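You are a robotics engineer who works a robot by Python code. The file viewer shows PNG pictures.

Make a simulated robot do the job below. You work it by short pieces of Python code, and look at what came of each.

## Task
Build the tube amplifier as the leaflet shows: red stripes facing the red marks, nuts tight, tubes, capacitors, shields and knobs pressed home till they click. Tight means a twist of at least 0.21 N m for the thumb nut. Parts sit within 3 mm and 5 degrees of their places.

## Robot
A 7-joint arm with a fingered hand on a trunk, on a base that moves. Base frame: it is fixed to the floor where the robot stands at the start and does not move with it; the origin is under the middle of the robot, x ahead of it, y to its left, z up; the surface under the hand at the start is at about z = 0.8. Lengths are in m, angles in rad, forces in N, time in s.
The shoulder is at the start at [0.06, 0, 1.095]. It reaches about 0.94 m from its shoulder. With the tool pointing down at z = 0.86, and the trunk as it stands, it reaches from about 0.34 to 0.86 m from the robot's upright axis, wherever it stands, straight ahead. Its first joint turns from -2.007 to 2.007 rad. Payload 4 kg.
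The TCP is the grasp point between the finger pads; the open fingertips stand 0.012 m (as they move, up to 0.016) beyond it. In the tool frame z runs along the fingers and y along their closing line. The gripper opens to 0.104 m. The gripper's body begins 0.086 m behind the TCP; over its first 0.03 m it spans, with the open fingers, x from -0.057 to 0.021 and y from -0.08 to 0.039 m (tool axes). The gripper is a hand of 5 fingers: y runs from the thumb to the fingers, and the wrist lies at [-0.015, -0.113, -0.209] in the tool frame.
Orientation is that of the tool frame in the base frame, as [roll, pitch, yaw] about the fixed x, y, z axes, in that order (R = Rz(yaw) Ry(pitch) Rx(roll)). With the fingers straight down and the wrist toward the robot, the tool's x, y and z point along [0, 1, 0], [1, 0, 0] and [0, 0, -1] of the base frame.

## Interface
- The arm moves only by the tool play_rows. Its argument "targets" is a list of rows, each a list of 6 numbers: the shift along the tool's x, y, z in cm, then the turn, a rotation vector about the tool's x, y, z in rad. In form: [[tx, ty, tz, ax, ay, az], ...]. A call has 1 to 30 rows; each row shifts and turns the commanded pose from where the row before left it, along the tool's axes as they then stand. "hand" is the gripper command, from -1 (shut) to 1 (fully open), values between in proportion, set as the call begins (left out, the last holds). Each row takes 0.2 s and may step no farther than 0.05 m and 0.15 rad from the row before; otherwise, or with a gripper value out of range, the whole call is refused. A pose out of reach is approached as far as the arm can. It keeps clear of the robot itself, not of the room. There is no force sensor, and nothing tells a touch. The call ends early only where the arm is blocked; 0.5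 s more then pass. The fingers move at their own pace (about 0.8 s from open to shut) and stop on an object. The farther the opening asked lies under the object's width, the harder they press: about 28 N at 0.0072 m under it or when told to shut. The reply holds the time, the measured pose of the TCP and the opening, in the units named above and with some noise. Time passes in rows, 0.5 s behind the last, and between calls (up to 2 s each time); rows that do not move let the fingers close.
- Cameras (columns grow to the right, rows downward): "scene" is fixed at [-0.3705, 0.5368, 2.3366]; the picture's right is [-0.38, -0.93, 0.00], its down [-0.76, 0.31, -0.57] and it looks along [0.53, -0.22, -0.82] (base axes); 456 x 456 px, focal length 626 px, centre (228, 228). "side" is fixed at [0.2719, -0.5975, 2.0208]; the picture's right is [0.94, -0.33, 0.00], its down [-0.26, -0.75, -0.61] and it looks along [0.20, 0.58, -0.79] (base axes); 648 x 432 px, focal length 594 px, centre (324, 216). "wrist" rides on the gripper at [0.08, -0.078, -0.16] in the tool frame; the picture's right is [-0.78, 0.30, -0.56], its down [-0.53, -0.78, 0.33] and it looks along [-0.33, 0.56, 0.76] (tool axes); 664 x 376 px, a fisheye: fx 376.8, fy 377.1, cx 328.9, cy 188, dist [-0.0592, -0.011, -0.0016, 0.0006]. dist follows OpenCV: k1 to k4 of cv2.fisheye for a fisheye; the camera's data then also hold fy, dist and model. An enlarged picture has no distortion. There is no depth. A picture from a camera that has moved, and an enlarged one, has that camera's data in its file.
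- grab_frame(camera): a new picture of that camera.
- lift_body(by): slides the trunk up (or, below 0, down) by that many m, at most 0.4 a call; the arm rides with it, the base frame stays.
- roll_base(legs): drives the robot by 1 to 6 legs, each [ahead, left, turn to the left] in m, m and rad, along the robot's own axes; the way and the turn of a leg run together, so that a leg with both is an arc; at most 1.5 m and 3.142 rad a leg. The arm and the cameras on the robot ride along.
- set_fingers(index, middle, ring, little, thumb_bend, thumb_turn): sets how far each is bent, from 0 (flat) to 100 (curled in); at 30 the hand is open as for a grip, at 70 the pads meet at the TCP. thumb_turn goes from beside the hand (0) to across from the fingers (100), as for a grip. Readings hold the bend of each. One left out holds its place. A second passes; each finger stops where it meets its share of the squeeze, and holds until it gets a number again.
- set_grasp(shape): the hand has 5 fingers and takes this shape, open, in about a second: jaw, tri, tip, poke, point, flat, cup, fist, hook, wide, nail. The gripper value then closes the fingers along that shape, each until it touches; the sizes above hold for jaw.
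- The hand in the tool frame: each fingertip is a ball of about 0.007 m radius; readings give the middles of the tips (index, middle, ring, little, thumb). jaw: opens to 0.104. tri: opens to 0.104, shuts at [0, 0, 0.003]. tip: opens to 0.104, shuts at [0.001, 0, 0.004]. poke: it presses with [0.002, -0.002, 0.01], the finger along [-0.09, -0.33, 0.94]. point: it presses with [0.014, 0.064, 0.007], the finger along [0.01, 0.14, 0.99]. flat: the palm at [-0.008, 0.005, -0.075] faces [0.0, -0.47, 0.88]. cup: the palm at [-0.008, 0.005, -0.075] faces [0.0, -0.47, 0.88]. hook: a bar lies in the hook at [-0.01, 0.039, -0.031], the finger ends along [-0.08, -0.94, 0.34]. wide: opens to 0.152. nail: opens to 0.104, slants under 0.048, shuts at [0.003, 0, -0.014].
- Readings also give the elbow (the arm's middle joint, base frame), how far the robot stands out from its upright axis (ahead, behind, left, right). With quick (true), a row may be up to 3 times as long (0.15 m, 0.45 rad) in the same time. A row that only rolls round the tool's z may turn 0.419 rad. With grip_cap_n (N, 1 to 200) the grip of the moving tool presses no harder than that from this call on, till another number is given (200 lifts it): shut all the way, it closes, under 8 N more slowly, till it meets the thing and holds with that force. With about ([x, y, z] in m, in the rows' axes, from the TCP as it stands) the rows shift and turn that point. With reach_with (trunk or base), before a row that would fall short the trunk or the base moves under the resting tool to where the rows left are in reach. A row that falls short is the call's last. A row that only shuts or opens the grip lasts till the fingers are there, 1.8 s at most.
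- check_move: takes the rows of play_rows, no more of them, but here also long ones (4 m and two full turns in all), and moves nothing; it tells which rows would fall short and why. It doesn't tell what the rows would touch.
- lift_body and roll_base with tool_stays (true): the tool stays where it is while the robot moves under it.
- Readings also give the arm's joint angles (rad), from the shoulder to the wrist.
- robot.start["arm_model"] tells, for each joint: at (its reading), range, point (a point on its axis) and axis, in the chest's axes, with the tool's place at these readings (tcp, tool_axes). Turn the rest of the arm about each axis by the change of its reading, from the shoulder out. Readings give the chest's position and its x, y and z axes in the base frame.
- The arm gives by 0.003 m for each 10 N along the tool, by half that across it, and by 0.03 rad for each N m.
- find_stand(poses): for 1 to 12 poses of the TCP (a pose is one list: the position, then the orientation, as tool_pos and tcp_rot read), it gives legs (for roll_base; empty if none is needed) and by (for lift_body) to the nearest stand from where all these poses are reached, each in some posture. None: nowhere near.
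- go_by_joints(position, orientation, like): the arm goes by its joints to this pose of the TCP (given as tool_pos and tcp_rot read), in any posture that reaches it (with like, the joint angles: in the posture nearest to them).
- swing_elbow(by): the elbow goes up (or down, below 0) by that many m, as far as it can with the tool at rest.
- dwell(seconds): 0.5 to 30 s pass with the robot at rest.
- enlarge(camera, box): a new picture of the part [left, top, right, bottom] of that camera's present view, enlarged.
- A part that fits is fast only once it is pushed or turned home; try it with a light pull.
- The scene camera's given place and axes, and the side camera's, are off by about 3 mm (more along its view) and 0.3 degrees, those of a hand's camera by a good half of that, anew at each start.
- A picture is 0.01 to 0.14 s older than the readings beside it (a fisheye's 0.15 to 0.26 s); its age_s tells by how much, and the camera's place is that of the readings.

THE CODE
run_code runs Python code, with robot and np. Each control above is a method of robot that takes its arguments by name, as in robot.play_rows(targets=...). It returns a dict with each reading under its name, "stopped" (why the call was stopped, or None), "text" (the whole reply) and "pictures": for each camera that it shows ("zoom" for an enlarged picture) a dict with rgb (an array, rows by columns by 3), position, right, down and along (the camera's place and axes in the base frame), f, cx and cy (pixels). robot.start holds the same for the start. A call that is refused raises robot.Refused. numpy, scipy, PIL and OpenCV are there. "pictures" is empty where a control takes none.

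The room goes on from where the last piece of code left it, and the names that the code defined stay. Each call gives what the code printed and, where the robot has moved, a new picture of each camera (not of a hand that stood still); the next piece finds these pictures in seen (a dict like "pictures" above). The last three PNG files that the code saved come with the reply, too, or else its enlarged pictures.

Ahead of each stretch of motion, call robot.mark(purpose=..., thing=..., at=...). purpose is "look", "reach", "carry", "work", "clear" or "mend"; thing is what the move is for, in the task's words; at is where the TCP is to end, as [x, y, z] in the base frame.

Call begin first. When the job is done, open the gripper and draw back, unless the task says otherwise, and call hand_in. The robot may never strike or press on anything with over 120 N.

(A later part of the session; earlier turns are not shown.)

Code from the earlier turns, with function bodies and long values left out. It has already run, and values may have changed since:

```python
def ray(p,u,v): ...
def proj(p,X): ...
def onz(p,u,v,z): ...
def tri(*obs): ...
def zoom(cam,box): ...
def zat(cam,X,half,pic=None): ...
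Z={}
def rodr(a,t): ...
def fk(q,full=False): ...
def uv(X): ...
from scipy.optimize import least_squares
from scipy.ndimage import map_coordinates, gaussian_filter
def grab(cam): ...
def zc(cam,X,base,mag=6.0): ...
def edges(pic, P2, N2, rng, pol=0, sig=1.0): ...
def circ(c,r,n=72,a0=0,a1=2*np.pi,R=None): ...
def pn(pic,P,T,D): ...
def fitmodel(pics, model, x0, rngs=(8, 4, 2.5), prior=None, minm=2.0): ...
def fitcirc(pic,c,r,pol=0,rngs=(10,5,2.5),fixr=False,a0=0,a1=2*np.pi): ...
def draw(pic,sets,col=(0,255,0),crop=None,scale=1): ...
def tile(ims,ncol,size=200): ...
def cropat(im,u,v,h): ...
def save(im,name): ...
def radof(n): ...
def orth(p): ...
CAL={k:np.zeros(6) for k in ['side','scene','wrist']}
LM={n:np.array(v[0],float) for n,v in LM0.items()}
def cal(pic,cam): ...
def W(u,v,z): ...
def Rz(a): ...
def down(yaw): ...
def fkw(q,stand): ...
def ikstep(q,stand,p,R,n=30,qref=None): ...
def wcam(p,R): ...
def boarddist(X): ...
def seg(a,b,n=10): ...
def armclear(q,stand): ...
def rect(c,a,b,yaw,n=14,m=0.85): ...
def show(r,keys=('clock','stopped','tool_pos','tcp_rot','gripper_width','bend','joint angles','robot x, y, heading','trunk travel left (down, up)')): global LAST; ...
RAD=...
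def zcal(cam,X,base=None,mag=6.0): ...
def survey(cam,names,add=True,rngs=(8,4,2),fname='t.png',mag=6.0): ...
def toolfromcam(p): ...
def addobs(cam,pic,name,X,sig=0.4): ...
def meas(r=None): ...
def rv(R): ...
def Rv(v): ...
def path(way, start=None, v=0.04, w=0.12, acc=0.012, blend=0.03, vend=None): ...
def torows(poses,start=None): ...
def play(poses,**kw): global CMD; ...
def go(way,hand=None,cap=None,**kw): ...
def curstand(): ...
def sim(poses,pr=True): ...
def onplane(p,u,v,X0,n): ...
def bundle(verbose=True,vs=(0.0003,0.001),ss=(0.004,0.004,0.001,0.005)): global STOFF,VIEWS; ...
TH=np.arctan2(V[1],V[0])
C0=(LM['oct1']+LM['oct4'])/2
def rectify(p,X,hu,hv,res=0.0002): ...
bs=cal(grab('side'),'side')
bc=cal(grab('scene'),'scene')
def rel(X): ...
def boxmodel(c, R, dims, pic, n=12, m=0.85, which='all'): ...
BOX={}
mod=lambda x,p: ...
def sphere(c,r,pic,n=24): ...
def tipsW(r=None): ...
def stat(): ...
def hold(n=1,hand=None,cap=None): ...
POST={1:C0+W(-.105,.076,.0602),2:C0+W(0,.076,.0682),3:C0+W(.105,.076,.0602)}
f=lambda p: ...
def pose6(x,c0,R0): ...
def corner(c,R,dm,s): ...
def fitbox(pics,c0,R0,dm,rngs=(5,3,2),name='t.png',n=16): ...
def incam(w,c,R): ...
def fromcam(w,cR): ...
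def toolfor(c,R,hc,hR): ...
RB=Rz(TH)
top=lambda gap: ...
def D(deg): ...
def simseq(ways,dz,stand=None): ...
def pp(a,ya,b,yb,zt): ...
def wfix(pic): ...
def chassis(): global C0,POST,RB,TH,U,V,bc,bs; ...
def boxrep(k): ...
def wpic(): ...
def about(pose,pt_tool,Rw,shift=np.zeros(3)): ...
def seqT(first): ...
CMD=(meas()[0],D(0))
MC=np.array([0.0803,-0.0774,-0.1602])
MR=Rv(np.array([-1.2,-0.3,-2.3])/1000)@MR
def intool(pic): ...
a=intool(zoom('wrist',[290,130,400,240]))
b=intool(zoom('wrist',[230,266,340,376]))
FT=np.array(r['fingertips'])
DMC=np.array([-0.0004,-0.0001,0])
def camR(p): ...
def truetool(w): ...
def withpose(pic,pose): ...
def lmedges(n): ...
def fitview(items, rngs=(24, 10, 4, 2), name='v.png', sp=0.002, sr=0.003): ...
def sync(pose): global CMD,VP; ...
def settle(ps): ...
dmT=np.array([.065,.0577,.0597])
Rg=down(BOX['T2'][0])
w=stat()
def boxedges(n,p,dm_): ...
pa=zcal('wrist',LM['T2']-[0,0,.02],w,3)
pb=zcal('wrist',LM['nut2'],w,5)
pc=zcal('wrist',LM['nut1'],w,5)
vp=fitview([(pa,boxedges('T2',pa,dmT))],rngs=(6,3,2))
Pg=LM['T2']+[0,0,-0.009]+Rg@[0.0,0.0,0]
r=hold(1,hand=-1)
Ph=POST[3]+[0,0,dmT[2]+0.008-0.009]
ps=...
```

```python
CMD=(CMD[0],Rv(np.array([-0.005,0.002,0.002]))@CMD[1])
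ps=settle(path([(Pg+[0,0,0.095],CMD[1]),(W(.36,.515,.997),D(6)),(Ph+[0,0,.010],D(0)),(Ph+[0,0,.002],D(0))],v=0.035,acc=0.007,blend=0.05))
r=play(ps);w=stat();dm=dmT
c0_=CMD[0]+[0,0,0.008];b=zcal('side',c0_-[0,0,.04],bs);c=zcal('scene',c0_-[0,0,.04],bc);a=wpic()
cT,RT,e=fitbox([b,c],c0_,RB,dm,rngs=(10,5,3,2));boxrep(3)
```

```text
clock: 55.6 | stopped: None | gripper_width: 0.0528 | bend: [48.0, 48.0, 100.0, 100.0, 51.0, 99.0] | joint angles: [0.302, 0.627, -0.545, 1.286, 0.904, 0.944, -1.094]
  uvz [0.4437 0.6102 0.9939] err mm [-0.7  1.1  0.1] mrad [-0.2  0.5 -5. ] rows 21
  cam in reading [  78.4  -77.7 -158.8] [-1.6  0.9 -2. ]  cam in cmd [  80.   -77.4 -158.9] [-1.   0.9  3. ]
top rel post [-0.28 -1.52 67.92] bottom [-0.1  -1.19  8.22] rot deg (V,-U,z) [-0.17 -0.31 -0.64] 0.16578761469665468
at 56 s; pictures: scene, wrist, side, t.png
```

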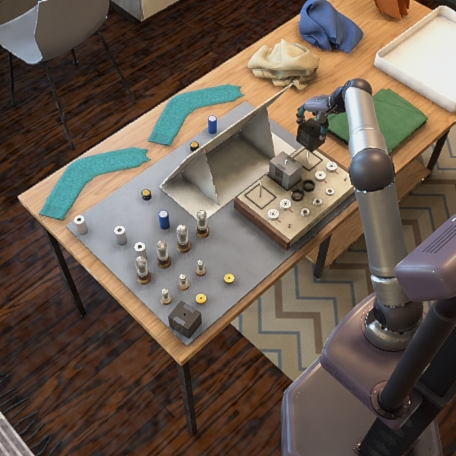

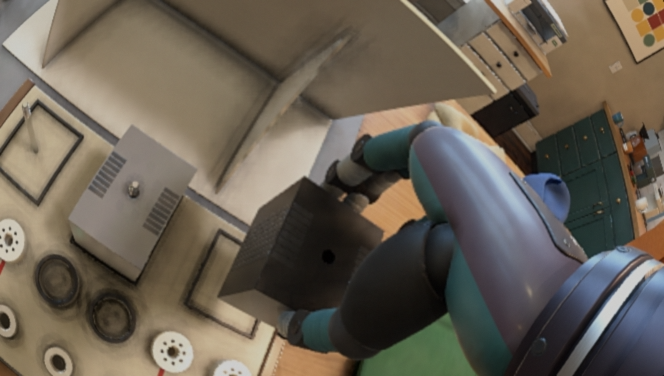

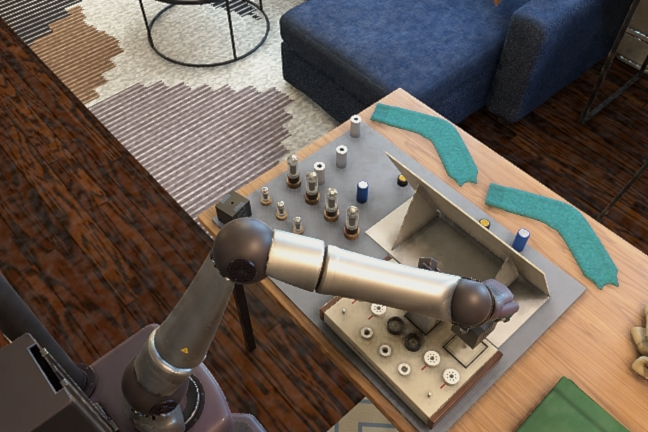

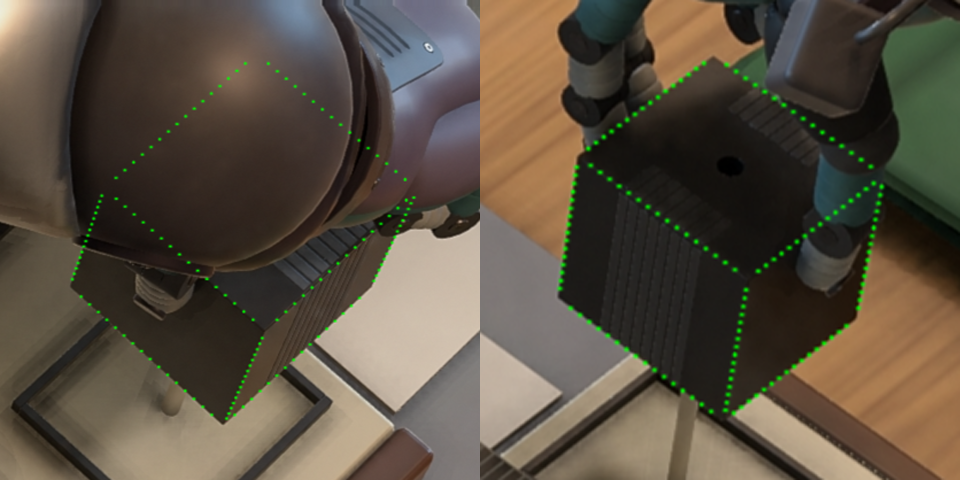

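```python
def align(k,dz,fr=1.0):
    # tool pose that puts the held box on post k, upright, dz lower than now
    Q=Rv(fr*rv(RB@RT.T));bot=cT-RT[:,2]*dm[2];tb=np.array([POST[k][0],POST[k][1],bot[2]-dz])
    return tb+Q@(CMD[0]-bot),Q@CMD[1]
print(LAST['fingertips']);save(a['rgb'],'a.png')
p1,R1=align(3,0.003)
r=play(settle(path([(p1,R1,0.003),(p1+[0,0,-0.011],R1,0.004),(p1+[0,0,-0.0722],R1,0.014)],acc=0.005,blend=0.002)));print(r['fingertips'])
c0_=POST[3]+[0,0,-0.0073];b=zcal('side',c0_-[0,0,.04],bs);c=zcal('scene',c0_-[0,0,.04],bc)
cT,RT,e=fitbox([b,c],c0_,RB,dm,rngs=(5,3,2));boxrep(3)
```

```text
[[0.0079, 0.0346, 0.0038], [-0.0079, 0.0348, 0.0041], [-0.0253, -0.0056, -0.0662], [-0.0376, -0.0042, -0.0711], [0.0003, -0.0388, 0.0033]]
clock: 58.2 | stopped: None | gripper_width: 0.0516 | bend: [48.0, 48.0, 100.0, 100.0, 51.0, 100.0] | joint angles: [0.332, 0.709, -0.487, 1.374, 1.016, 0.826, -1.25]
  uvz [0.4445 0.6094 0.9193] err mm [-2.6 -0.3  0.7] mrad [ 4.4 -0.2 -3.3] rows 12
[[0.0091, 0.0349, 0.0044], [-0.0083, 0.0347, 0.004], [-0.0254, -0.0042, -0.0659], [-0.0376, -0.0042, -0.0711], [0.0003, -0.0388, 0.0033]]
top rel post [-0.   -0.34 -9.86] bottom [ -1.23  -1.15 -69.54] rot deg (V,-U,z) [1.19 0.77 0.77] 0.2764097923297733
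at 58 s; pictures: scene, wrist, side, a.png, t.png
```

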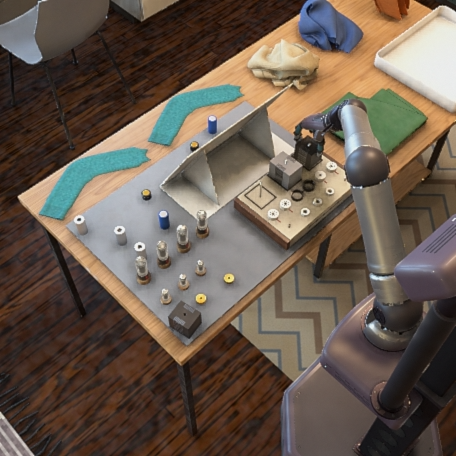

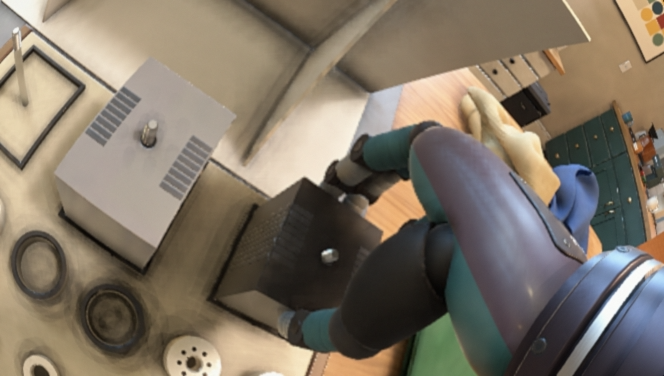

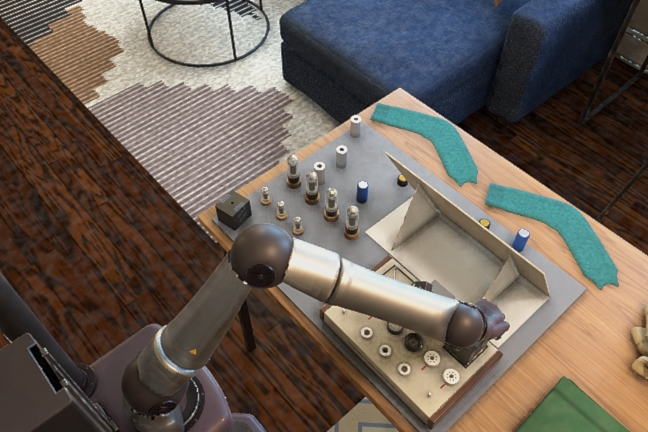

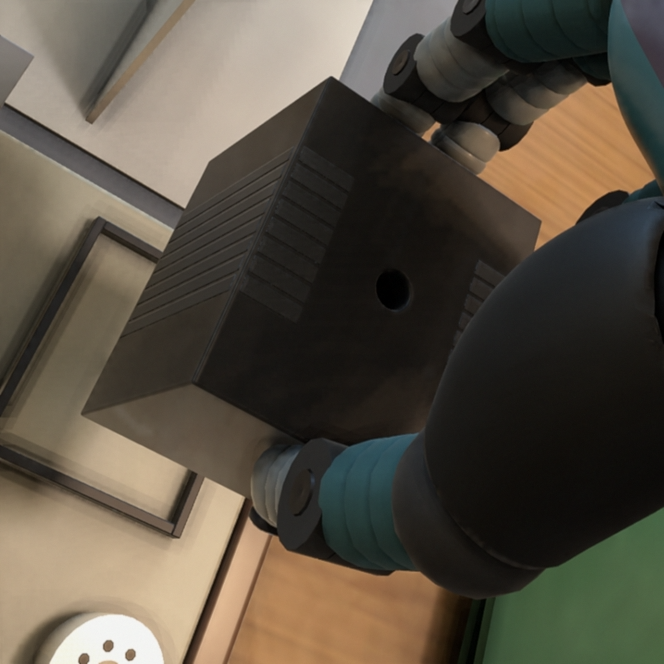

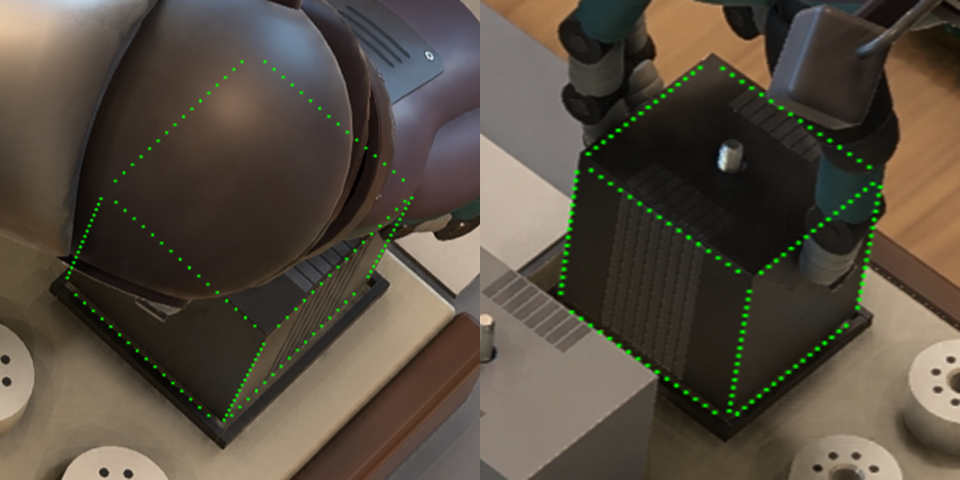

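```python
w=cal(grab('wrist'),'wrist')
LM['TPs']=POST[2]+W(0.00065,0,-0.0145);BOX['TPs']=(TH+0.001,np.array([.0798,.0575,.0636]))
def topedges(n,p,dm_): return [e[:4] for e in boxmodel(LM[n],Rz(BOX[n][0]),dm_,p,16) if not(e[4][0]!=2 and e[4][2]==-1)]
pa=zcal('wrist',LM['TPs']-[0,0,.02],w,3);pb=zcal('wrist',LM['oct3'],w,5);pc=zcal('wrist',LM['nov2'],w,5)
vp=fitview([(pa,topedges('TPs',pa,BOX['TPs'][1])),(pb,lmedges('oct3'))],rngs=(16,8,3,2))
a=withpose(wpic(),vp)
def fitbox(pics,c0,R0,dm,rngs=(5,3,2),name='t.png',n=16,bottom=True):
    keep={id(p):[e[4] for e in boxmodel(c0,R0,dm,p) if bottom or not(e[4][0]!=2 and e[4][2]==-1)] for p in pics}
    def mod(x,p):
        c,R=pose6(x,c0,R0);return [e[:4] for e in boxmodel(c,R,dm,p,n) if e[4] in keep[id(p)]]
    x,e=fitmodel(pics,mod,np.zeros(6),rngs,minm=2);c,R=pose6(x,c0,R0);ims=[]
    for p in pics:
        u,v=proj(p,c-[0,0,.03]);h=int(0.07*p['f']/np.linalg.norm(c-p['position']));ims.append(cropat((255*(draw(p,[m[0] for m in mod(x,p)])/255.)**0.6).astype(np.uint8),u,v,h))
    save(tile(ims,len(ims),600),name);return c,R,e
cT,RT,e=fitbox([a,c],c0_,RB,dm,rngs=(6,3,2),bottom=False);boxrep(3)
```

```text
view fix mm [0.2 0.5 1.6] mrad [-1.4 -9.1 -2.8] res 0.16
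top rel post [-0.27 -1.14 -4.91] bottom [ -0.57  -0.15 -64.6 ] rot deg (V,-U,z) [ 0.28 -0.95  0.68] 0.22355634425186569
at 58 s; pictures: v.png, t.png
```

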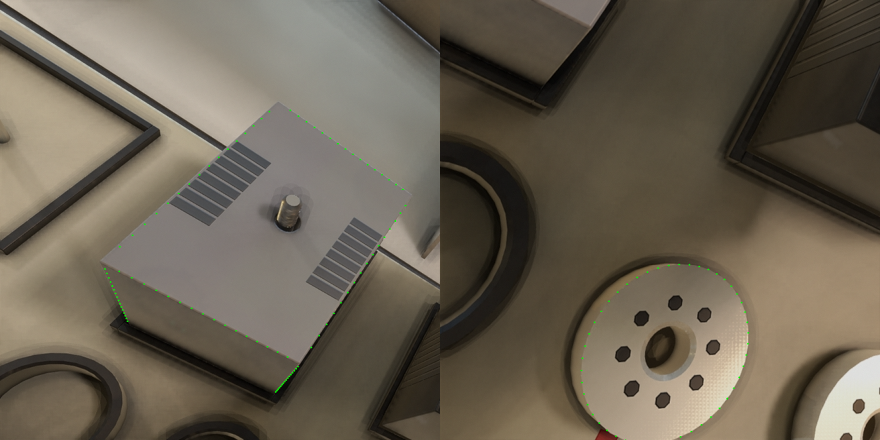

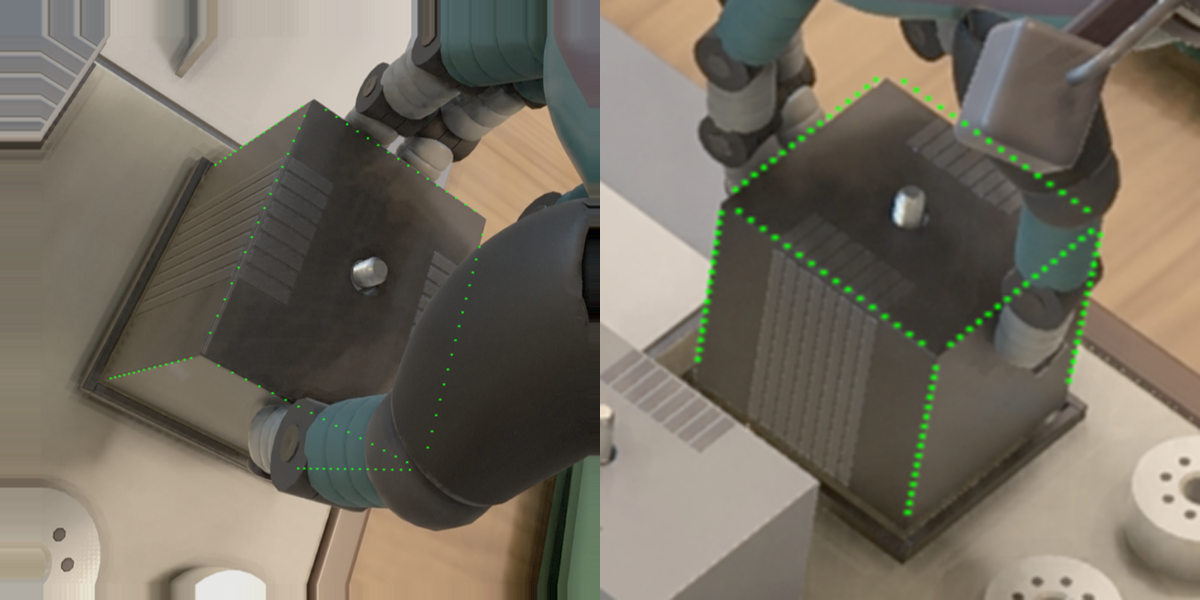

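```python
from scipy.signal import fftconvolve
def coarse(pic,sets,R=30,sig=1.2,clip=10):
    G=np.stack([gaussian_filter(pic['rgb'][...,c].astype(np.float32),sig) for c in range(3)],-1)
    gx=np.gradient(G,axis=1);gy=np.gradient(G,axis=0);H,Wd=G.shape[:2];S=np.zeros((2*R+1,2*R+1));pad=lambda a:np.pad(a,((R,R),(R,R),(0,0)))
    gx,gy=pad(gx),pad(gy)
    for P,T,D_,pol in sets:
        p,n=pn(pic,P,T,D_)
        for (u,v),(nx,ny) in zip(p,n):
            i,j=int(v),int(u)
            if 0<=i<H and 0<=j<Wd:
                g=gx[i:i+2*R+1,j:j+2*R+1]*nx+gy[i:i+2*R+1,j:j+2*R+1]*ny
                m=np.linalg.norm(g,axis=-1)/1.732 if pol==0 else np.clip(-pol*g.mean(-1),0,None)
                S+=np.minimum(m,clip)
    S=gaussian_filter(S,1.0);i,j=np.unravel_index(S.argmax(),S.shape);return np.array([j-R,i-R],float)
def fit2(pics,model,x0,R=30,rngs=(5,3,2),prior=None,minm=2.0):
    x0=np.array(x0,float);tg=[]
    for p in pics:
        m=model(x0,p);tg.append(proj(p,np.vstack([e[0] for e in m]))+coarse(p,m,R))
    def res(y):
        o=[(proj(p,np.vstack([e[0] for e in model(y,p)]))-t).ravel()/np.sqrt(len(t)) for p,t in zip(pics,tg)]
        return np.concatenate(o+[(y-x0)*200])
    x=least_squares(res,x0,x_scale=1e-3).x
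    return fitmodel(pics,model,x,rngs,prior,minm)
def fitview(items,R=30,rngs=(6,3,2),name='v.png',sp=0.002,sr=0.003):
    c0=items[0][0]['position'];R0=camR(items[0][0]);E={id(p):e for p,e in items}
    def mod(x,p):
        Q=Rv(x[3:]);return [((P-c0)@Q.T+c0+x[:3],T@Q.T,D_@Q.T,pol) for P,T,D_,pol in E[id(p)]]
    x,e=fit2([p for p,_ in items],mod,np.zeros(6),R,rngs,prior=lambda y:np.concatenate([y[:3]/sp,y[3:]/sr])*1.5,minm=3)
    Q=Rv(x[3:]);pose=(c0-Q.T@x[:3],Q.T@R0);ims=[]
    for p,m in items:
        q=withpose(p,pose);px=proj(q,np.vstack([e_[0] for e_ in m]));lo,hi=px.min(0),px.max(0);h=int(min(330,(hi-lo).max()/2+20))
        ims.append(cropat(draw(q,[e_[0] for e_ in m]),*((lo+hi)/2),h))
    save(tile(ims,min(4,len(items)),340),name)
    print('  view fix mm',((pose[0]-c0)*1000).round(1),'mrad',(rv(Q.T)*1000).round(1),'res',round(e,2));return pose
# socket pattern from the side camera
p=cal(Z['s3'],'side')
def pins(c,rp,rh,a0,n=12):
    L=[circ(c+rp*np.array([np.cos(a),np.sin(a),0]),rh,n) for a in TH+a0+np.arange(8)*np.pi/4];return tuple(np.vstack([l[i] for l in L]) for i in range(3))+(-1,)
x,e=fitmodel([p],lambda x,p:[pins(LM['oct3']+[x[0],x[1],0],x[2],x[3],x[4])],[0,0,.0087,.0014,np.pi/8],rngs=(3,2,2));print(x*1000,e);PIN=x[2:]
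def lmedges(n):
    r,pol=radof(n);o=[(*circ(LM[n],r,48),pol)]
    if n.startswith('oct'): o.append(pins(LM[n],PIN[0],PIN[1],np.pi/8))
    return o
vp=fitview([(pa,topedges('TPs',pa,BOX['TPs'][1])),(pb,lmedges('oct3'))])
a=withpose(a,vp)
cT,RT,e=fitbox([a,c],c0_,RB,dm,rngs=(6,3,2),bottom=False);boxrep(3)
```

```text
[  0.0081   0.0418   8.699    1.2771 392.6558] 0.020875151969575373
  view fix mm [0.3 0.4 1.6] mrad [-1.  -8.9 -2.6] res 0.48
top rel post [-0.27 -1.14 -4.92] bottom [ -0.61  -0.17 -64.61] rot deg (V,-U,z) [ 0.32 -0.93  0.68] 0.2295864201221596
at 58 s; pictures: v.png, t.png
```

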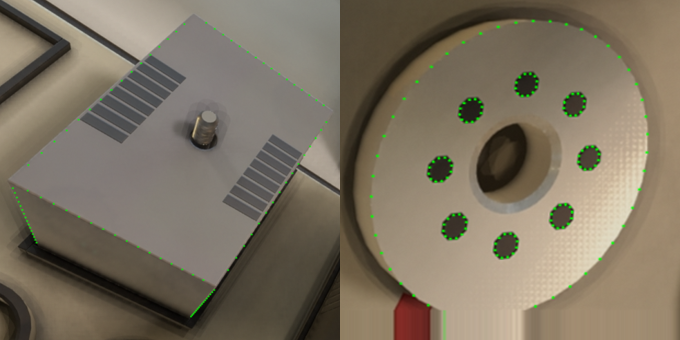

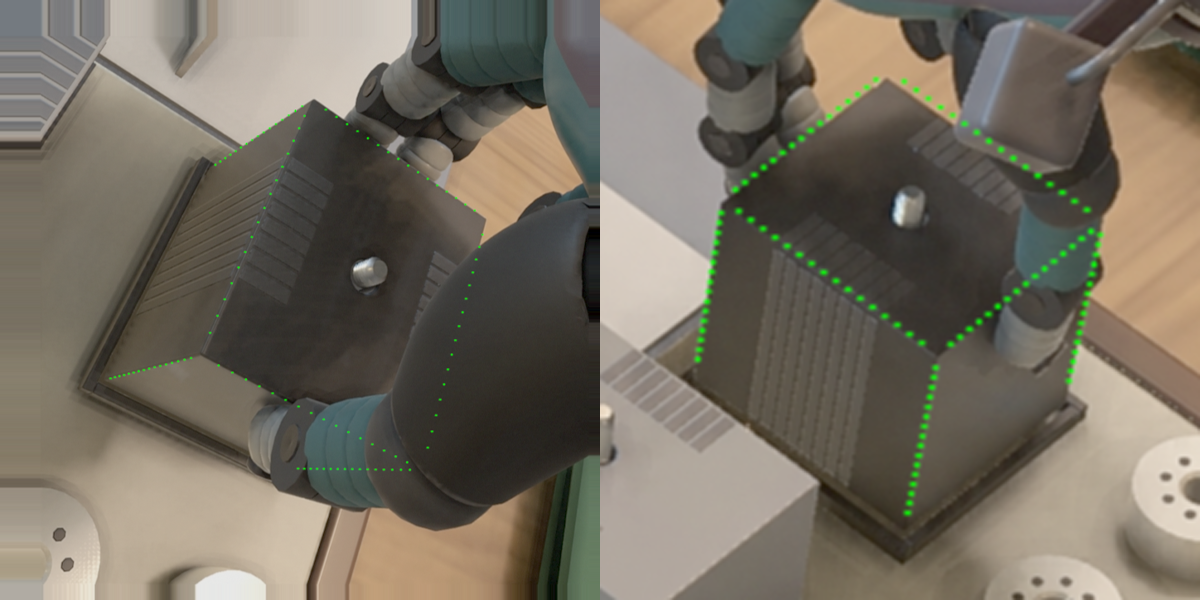

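```python
# rings, small sockets and shafts from the start pictures of both fixed cameras
s1,s2,s3,s4,c1=[cal(Z[k],'side' if k[0]=='s' else 'scene') for k in('s1','s2','s3','s4','c1')]
x,e=fitmodel([s2,s3,c1],lambda x,p:[(*circ(C0+W(*x[:3]),x[3],48),0),(*circ(C0+W(*x[:3]),x[4],48),0)],[.026,0,.0,.020,.0158],rngs=(4,2,2));print('ring2',x*1000,e);xr=x
ims=[cropat(draw(p,[circ(C0+W(*x[:3]),x[3],48)[0],circ(C0+W(*x[:3]),x[4],48)[0]]),*proj(p,C0+W(*x[:3])),70) for p in(s2,c1)]
X=LM['nov3'];x,e=fitmodel([s2,c1],lambda x,p:[(*circ(X,x[0],48),0),(*circ(X+[0,0,x[2]],x[1],48),-1)],[.0078,.0068,-.001],rngs=(1.5,1.5));print('nov',x*1000,e)
ims+=[cropat(draw(p,[circ(X,x[0],48)[0]]),*proj(p,X),50) for p in(s2,c1)]
X,e=tri((s4,267,202),(c1,346,256));print('shaftR',rel(X),e)
for n in ['nov1','nov2','nov3','oct2','oct3']: print(n,rel(LM[n]))
pn2=withpose(pc,vp);ims.append(cropat(draw(pn2,[circ(LM['nov2'],.0122,48)[0]]),*proj(pn2,LM['nov2']),130))
pr=withpose(zcal('wrist',C0+W(.026,0,0),w,5),vp);ims.append(cropat(draw(pr,[circ(C0+W(*xr[:3]),r_,48)[0] for r_ in xr[3:]]),*proj(pr,C0+W(.026,0,0)),200))
save(tile(ims,3,400),'a.png')
bT=zcal('side',LM['TPs']-[0,0,.02],bs);cTp=zcal('scene',LM['TPs']-[0,0,.02],bc)
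for pics in ([cTp,withpose(pa,vp)],):
    x,e=fitmodel(pics,lambda x,p:[m[:4] for m in boxmodel(LM['TPs']+W(*x[:3]),Rz(TH+x[3]),(x[4],x[5],.06),p,16) if not(m[4][0]!=2 and m[4][2]==-1)],[0,0,0,0,.0798,.0575],rngs=(4,2,2));print(x*1000,e)
x,e=fitmodel([cTp],lambda x,p:[m[:4] for m in boxmodel(LM['TPs']+W(x[0],x[1],0),Rz(TH+x[3]),(x[4],x[5],.06),p,16) if not(m[4][0]!=2 and m[4][2]==-1)],[0,0,0,0,.0798,.0575],rngs=(4,2,2));print(x*1000,e)
```

```text
ring2 [25.9847  0.1627 -0.0491 18.8857 16.1209] 0.20517331016930035
nov [ 7.2815  6.6414 -1.0308] 0.09785150253394381
shaftR [124.8145 -59.8524  -0.3958] [0.1, 0.1]
nov1 [-55.0113 -58.0467  -5.    ]
nov2 [ -0.0033 -58.0051  -5.0006]
nov3 [ 55.0083 -57.973   -5.0011]
oct2 [-78.0713   0.0136  -0.    ]
oct3 [78.024   0.0946 -0.0113]
[-0.1985 -0.2609  0.5421  0.5047 79.5179 57.9429] 0.1481045811787742
[    0.1645    -0.0507 45332.8867    -0.209     79.5913    57.9882] 0.09734388449475154
at 58 s; pictures: a.png
```

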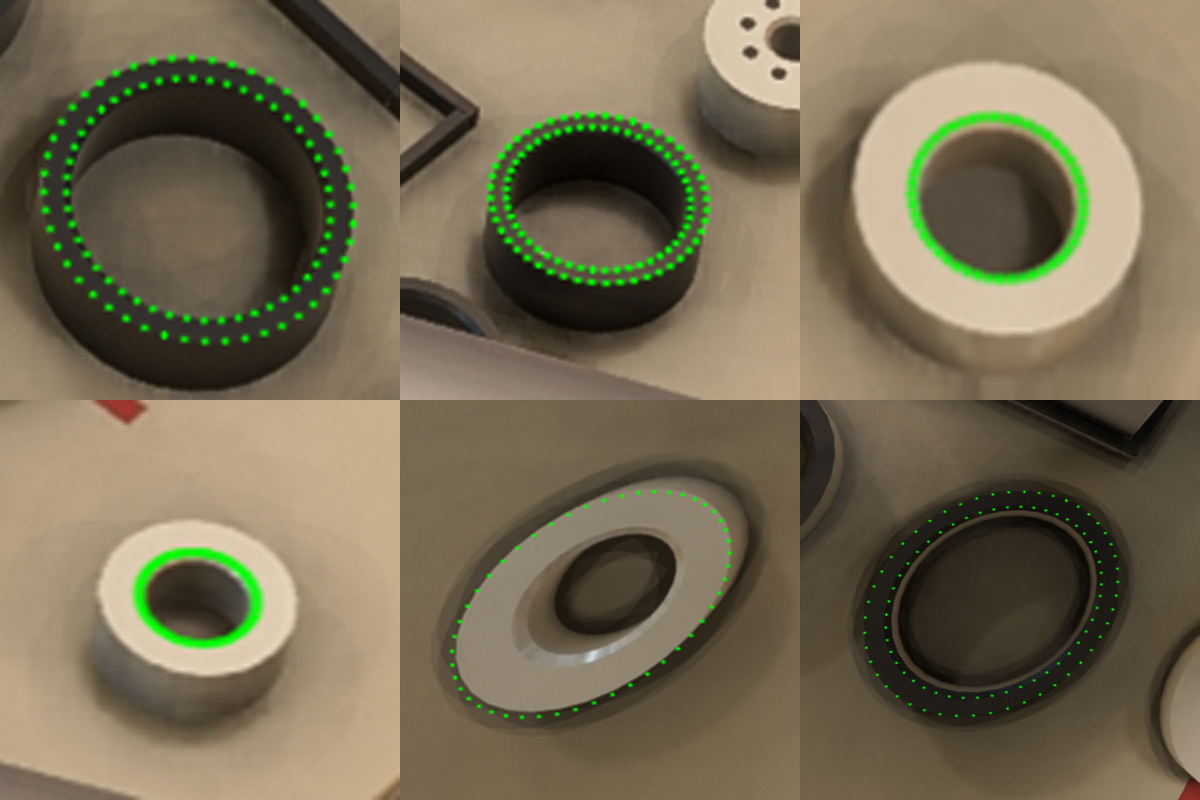

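```python
for n,t in {'oct1':(-130,0,0),'oct2':(-78,0,0),'oct3':(78,0,0),'oct4':(130,0,0),'nov1':(-55,-58,-5),'nov2':(0,-58,-5),'nov3':(55,-58,-5),'ring1':(-26,0,0),'ring2':(26,0,0),'shaft1':(-125,-60,0),'shaft2':(125,-60,0)}.items(): LM[n]=C0+W(*t)/1000
RAD['ring']=(0.0189,-1)
LM['TPs']=LM['TPs']+W(0.0001,0,0.0003);BOX['TPs']=(TH,np.array([.07955,.05795,.0636]))
pd=zcal('wrist',LM['oct2'],w,5);pe=zcal('wrist',LM['ring2'],w,5)
for its in ([(pb,lmedges('oct3')),(pc,lmedges('nov2')),(pe,lmedges('ring2'))],[(pa,topedges('TPs',pa,BOX['TPs'][1])),(pb,lmedges('oct3')),(pc,lmedges('nov2')),(pe,lmedges('ring2'))]):
    vp=fitview(its);tp,tR=truetool(withpose({},vp));print(uv(tp),(tp-CMD[0])*1000,rv(tR@CMD[1].T)*1000)
    a=withpose(a,vp)
    cT,RT,e=fitbox([a,c],c0_,RB,np.array([.065,.058,.06]),rngs=(6,3,2),bottom=False);boxrep(3)
cT,RT,e=fitbox([a],c0_,RB,np.array([.065,.058,.06]),rngs=(6,3,2),bottom=False);boxrep(3)
```

```text
view fix mm [ 2.  -0.1  1.6] mrad [ 0.3  0.4 -0.8] res 0.4
[0.4455 0.6115 0.9197] [-0.2908 -0.4513  1.0521] [ 3.5294 -0.0238 -4.3963]
top rel post [ 0.19 -0.69 -6.12] bottom [ -0.44  -0.12 -65.81] rot deg (V,-U,z) [ 0.6  -0.55  0.84] 0.17263128711664616
  view fix mm [ 2.1 -0.5  1.7] mrad [ 2.2  0.5 -1.1] res 0.32
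[0.4456 0.6114 0.9197] [-0.2509 -0.5755  1.1028] [ 5.4705  0.0372 -4.747 ]
top rel post [ 0.35 -0.64 -6.21] bottom [ -0.34  -0.02 -65.91] rot deg (V,-U,z) [ 0.66 -0.6   0.85] 0.18257730610406925
top rel post [-0.2  -1.49 -4.25] bottom [ -1.22  -1.46 -63.94] rot deg (V,-U,z) [ 0.98 -0.03  0.31] 0.11514014786471082
at 58 s; pictures: v.png, t.png
```

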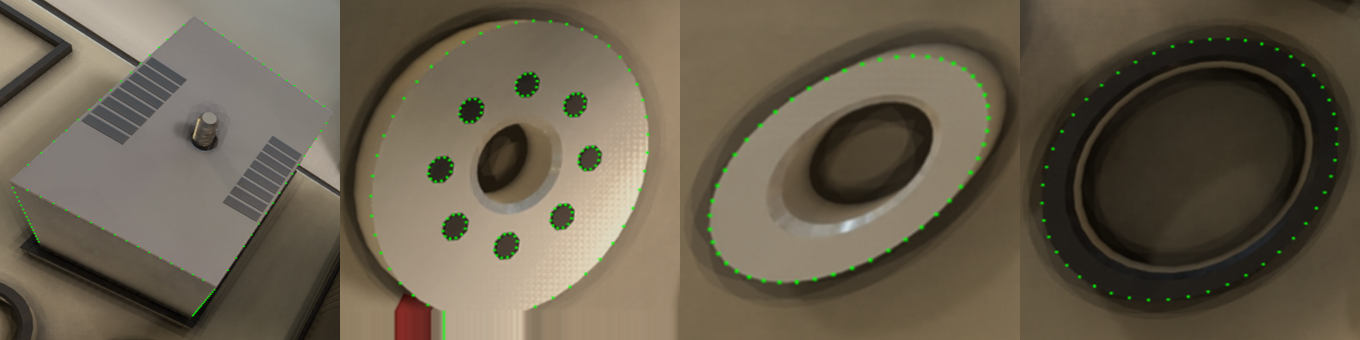

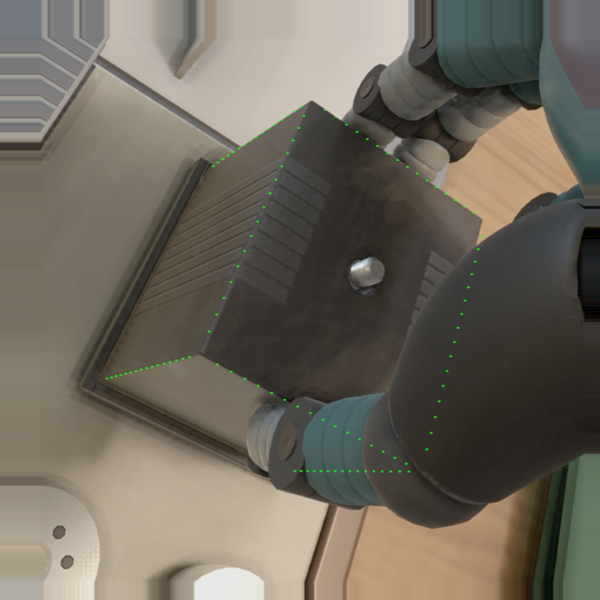

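```python
dm=np.array([.065,.058,.0598])
p1=CMD[0]+W(0.00045,0.0003,-0.001);R1=Rz(-np.radians(0.7))@CMD[1]
r=play([(p1,R1),(p1+[0,0,-.0015],R1),(p1+[0,0,-.003],R1),(p1+[0,0,-.005],R1),(p1+[0,0,-.007],R1),(p1+[0,0,-.008],R1),(p1+[0,0,-.008],R1)])
def wfixed(names,extra=(),mag=5,**kw):
    w=cal(grab('wrist'),'wrist');its=[(zcal('wrist',LM[n],w,mag),lmedges(n)) for n in names]
    for n in extra: p=zcal('wrist',LM[n]-[0,0,.015],w,3);its.append((p,topedges(n,p,BOX[n][1])))
    vp=fitview(its,**kw);tp,tR=truetool(withpose({},vp));print('  true tool uvz',uv(tp),'vs cmd',((uv(tp)-uv(CMD[0]))*1000).round(1),'mrad',(rv(tR@CMD[1].T)*1000).round(1));return vp,w
vp,w=wfixed(['oct3','ring2','ring1'],['TPs'])
c0_=POST[3]+[0,0,-0.013];c=zcal('scene',c0_-[0,0,.04],bc);a=withpose(wpic(),vp)
cT,RT,e=fitbox([a,c],c0_,RB,dm,rngs=(8,4,2),bottom=False);boxrep(3)
```

```text
clock: 60.0 | stopped: None | gripper_width: 0.0516 | bend: [48.0, 48.0, 100.0, 100.0, 51.0, 100.0] | joint angles: [0.333, 0.716, -0.48, 1.382, 1.026, 0.806, -1.257]
  uvz [0.4455 0.6106 0.912 ] err mm [-1.5 -0.4  2.4] mrad [ 1.6 -1.3 -0. ] rows 7
  view fix mm [ 0.7 -0.2  0.3] mrad [ 2.6  0.7 -1.6] res 0.33
  true tool uvz [0.4456 0.6118 0.9113] vs cmd [ 0.  -0.4  1.7] mrad [ 3.4 -2.4 -0.9]
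top rel post [  0.22  -0.24 -14.04] bottom [  0.47   0.2  -73.84] rot deg (V,-U,z) [-0.25 -0.42  0.45] 0.18271069682715002
at 60 s; pictures: scene, wrist, side, v.png, t.png
```

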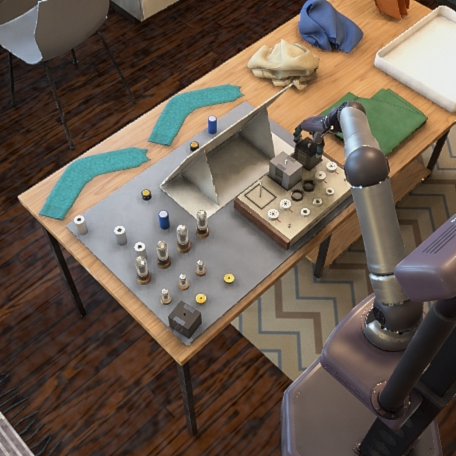

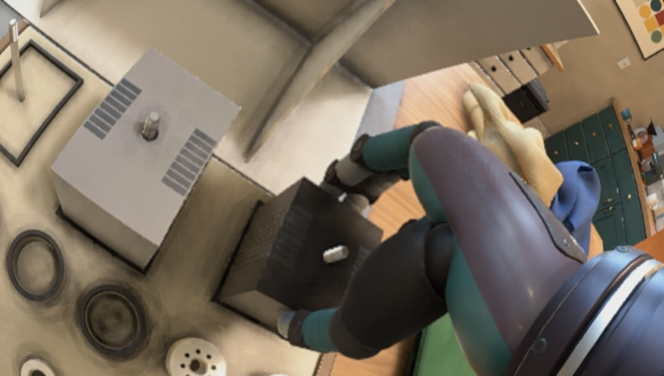

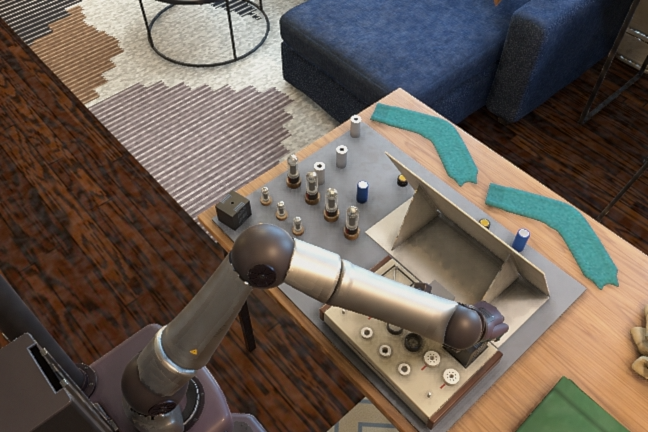

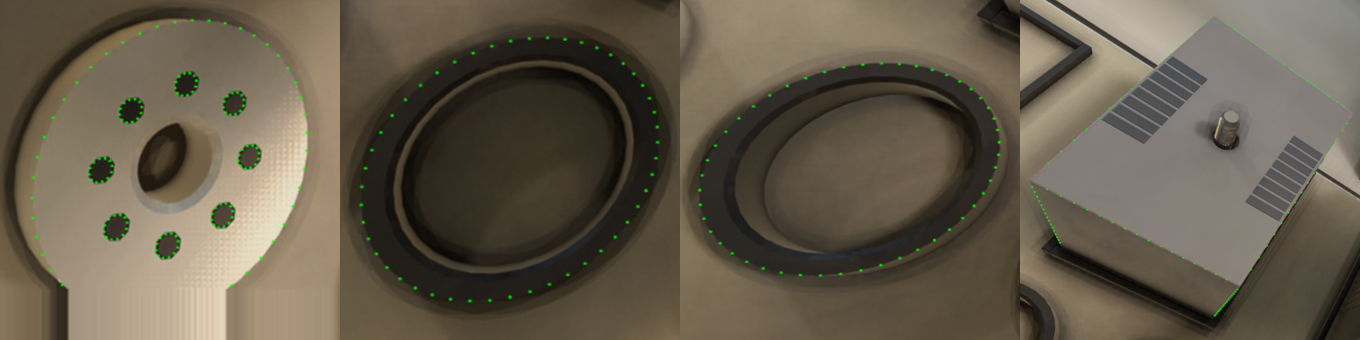

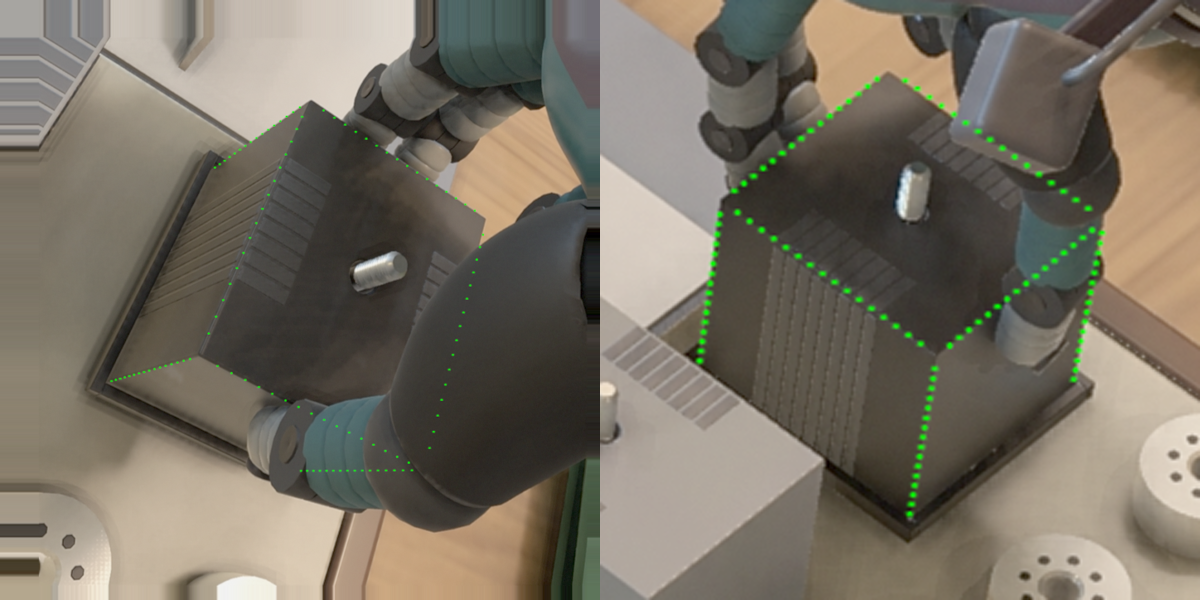

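```python
LM['T2s']=POST[3]+W(0.0003,0,-0.0142);BOX['T2s']=(TH+0.005,np.array([.065,.058,.056]))
robot.mark(purpose='clear',thing='output transformer',at=(CMD[0]+[0,0,.06]).tolist())
r=hold(1,hand=0.6)
Rg=down(BOX['T1'][0]);Pg=LM['T1']+[0,0,-0.009]
ps=settle(path([(CMD[0]+[0,0,0.07],CMD[1],0.025),(W(0.2,0.53,0.985),D(4)),(W(-0.17,0.478,0.96),Rg),(Pg+[0,0,0.032],Rg)],v=0.042,blend=0.04));o=sim(ps);print(len(ps),o[:,7].round(2))
robot.mark(purpose='reach',thing='output transformer',at=Pg.tolist())
r=play(ps);w=stat()
pa=zcal('wrist',LM['T1']-[0,0,.02],w,3)
vp=fitview([(pa,boxedges('T1',pa,dm))],sr=0.0015);tp,tR=truetool(withpose({},vp));print(uv(tp),(uv(tp)-uv(CMD[0]))*1000,rv(tR@CMD[1].T)*1000)
```

```text
clock: 61.4 | stopped: None | gripper_width: 0.083 | bend: [38.0, 38.0, 96.0, 97.0, 39.0, 98.0] | joint angles: [0.335, 0.721, -0.476, 1.382, 1.028, 0.803, -1.26]
  uvz [0.4456 0.6117 0.9095] err mm [-0.5 -0.1 -0.1] mrad [ 2.5 -1.  -0. ] rows 1
sim max err 0.1 min board clear 0.041 q end [-1.17  0.46 -0.42  1.82 -0.47  0.4   1.02] limit margin [0.79 0.36 1.97 0.63 1.86 1.12 1.76]
23 [0.81 0.85 0.88 0.88 0.84 0.77 0.71 0.64 0.58 0.52 0.47 0.44 0.43 0.43 0.44 0.46 0.49 0.52 0.52 0.47 0.42 0.4  0.4 ]
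clock: 66.8 | stopped: None | gripper_width: 0.083 | bend: [38.0, 38.0, 95.0, 96.0, 39.0, 98.0] | joint angles: [-1.164, 0.466, -0.459, 1.82, -0.387, 0.379, 0.932]
  uvz [-0.191   0.4719  0.892 ] err mm [-0.7 -1.  -0.2] mrad [-1.7  0.8 -5. ] rows 23
  cam in reading [  80.5  -78.  -159.6] [-1.4  1.2 -1.7]  cam in cmd [  80.7  -78.5 -159.4] [0.2 0.2 3.3]
  view fix mm [3.1 0.1 0.2] mrad [ 3.4 -0.1 -0.1] res 0.2
[-0.1914  0.4747  0.8915] [ 0.304   1.7276 -0.7727] [ 3.4519  0.2295 -3.3912]
at 67 s; pictures: scene, wrist, side, v.png
```

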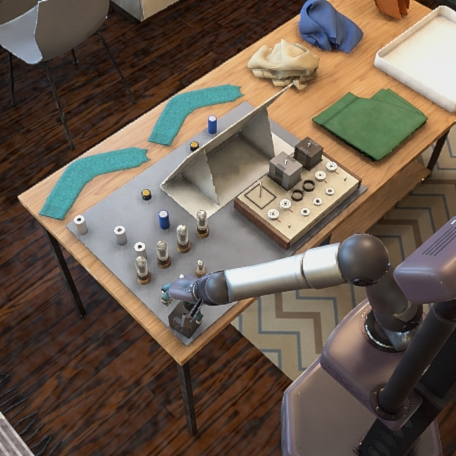

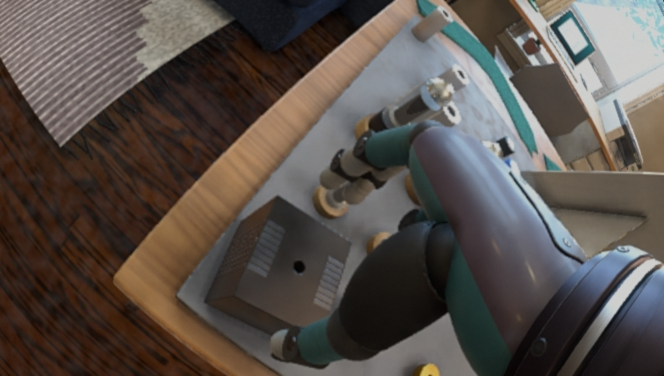

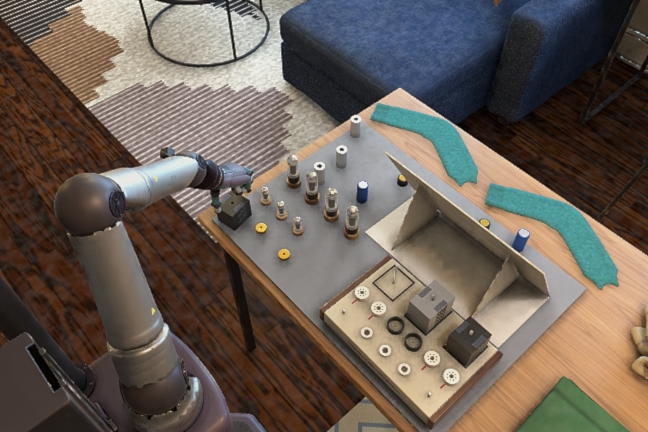

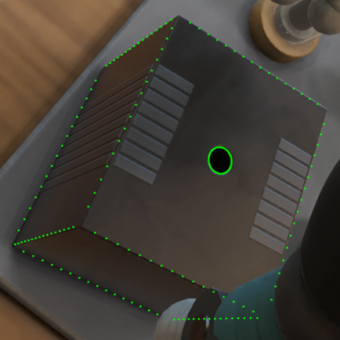

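```python
X,e=tri((bs,265,189.5),(bc,165.3,291));print('small tube 1',uv(X),e,Rg.T@(X-Pg))
assert (Rg.T@(X-Pg))[1]>0.072
CMD=(tp,Rv(np.array([.001,0,-.003]))@CMD[1])
Pg=LM['T1']+[0,0,-0.009]+Rg@[0,0.001,0]
r=go([(Pg,Rg)],v=0.015,acc=0.006)
r=hold(1,hand=-1);print(r['fingertips'])
assert 0.05<r['gripper_width']<0.066
Ph=POST[1]+W(0,0.001,dm[2]+0.010-0.009)
robot.mark(purpose='carry',thing='output transformer',at=(POST[1]+[0,0,-0.0235]).tolist())
ps=settle(path([(Pg+[0,0,0.10],Rg),(W(.13,.53,.997),D(4)),(Ph+[0,0,.008],D(0)),(Ph,D(0))],v=0.035,acc=0.007,blend=0.05));sim(ps)
r=play(ps);w=stat()
c0_=CMD[0]+[0,0,0.008];b=zcal('side',c0_-[0,0,.04],bs);c=zcal('scene',c0_-[0,0,.04],bc)
cT,RT,e=fitbox([b,c],c0_,RB,dm,rngs=(10,5,3,2));boxrep(1)
```

```text
small tube 1 [-0.1789  0.5651  0.8598] [0.0, 0.0] [-0.0314  0.0876  0.0004]
clock: 68.2 | stopped: None | gripper_width: 0.083 | bend: [38.0, 38.0, 95.0, 96.0, 39.0, 98.0] | joint angles: [-1.18, 0.532, -0.476, 1.843, -0.401, 0.297, 0.976]
  uvz [-0.1919  0.4708  0.8616] err mm [-2.9 -1.1  1.4] mrad [-4.5 -2.3  1. ] rows 4
clock: 69.9 | stopped: None | gripper_width: 0.0579 | bend: [47.0, 47.0, 97.0, 98.0, 49.0, 100.0] | joint angles: [-1.178, 0.532, -0.475, 1.843, -0.401, 0.297, 0.974]
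  uvz [-0.1924  0.4705  0.8616] err mm [-3.3 -0.8  1.4] mrad [-2.2 -2.2  7. ] rows 1
[[0.0081, 0.0372, 0.005], [-0.0085, 0.0367, 0.0042], [-0.0248, -0.0065, -0.0591], [-0.036, -0.0079, -0.0656], [0.0008, -0.0381, 0.0028]]
sim max err 0.1 min board clear 0.045 q end [-0.25  0.34 -0.59  1.67  0.61  0.62 -0.65] limit margin [0.73 0.37 1.94 0.67 2.26 1.37 2.  ]
clock: 74.7 | stopped: None | gripper_width: 0.0535 | bend: [47.0, 48.0, 100.0, 100.0, 51.0, 100.0] | joint angles: [-0.194, 0.368, -0.552, 1.63, 0.607, 0.646, -0.654]
  uvz [0.2324 0.6102 0.9965] err mm [-2.1  1.9  2.6] mrad [-3.6  3.5  3. ] rows 22
  cam in reading [  79.1  -77.3 -160.1] [-0.8  0.2  0.7]  cam in cmd [  81.7  -78.1 -162.9] [ 3.7 -1.8 -2.2]
top rel post [ 0.25  0.1  69.81] bottom [-1.53  0.35 10.04] rot deg (V,-U,z) [ 1.7  -0.25  0.13] 0.22595218242529447
at 75 s; pictures: scene, wrist, side, t.png
```

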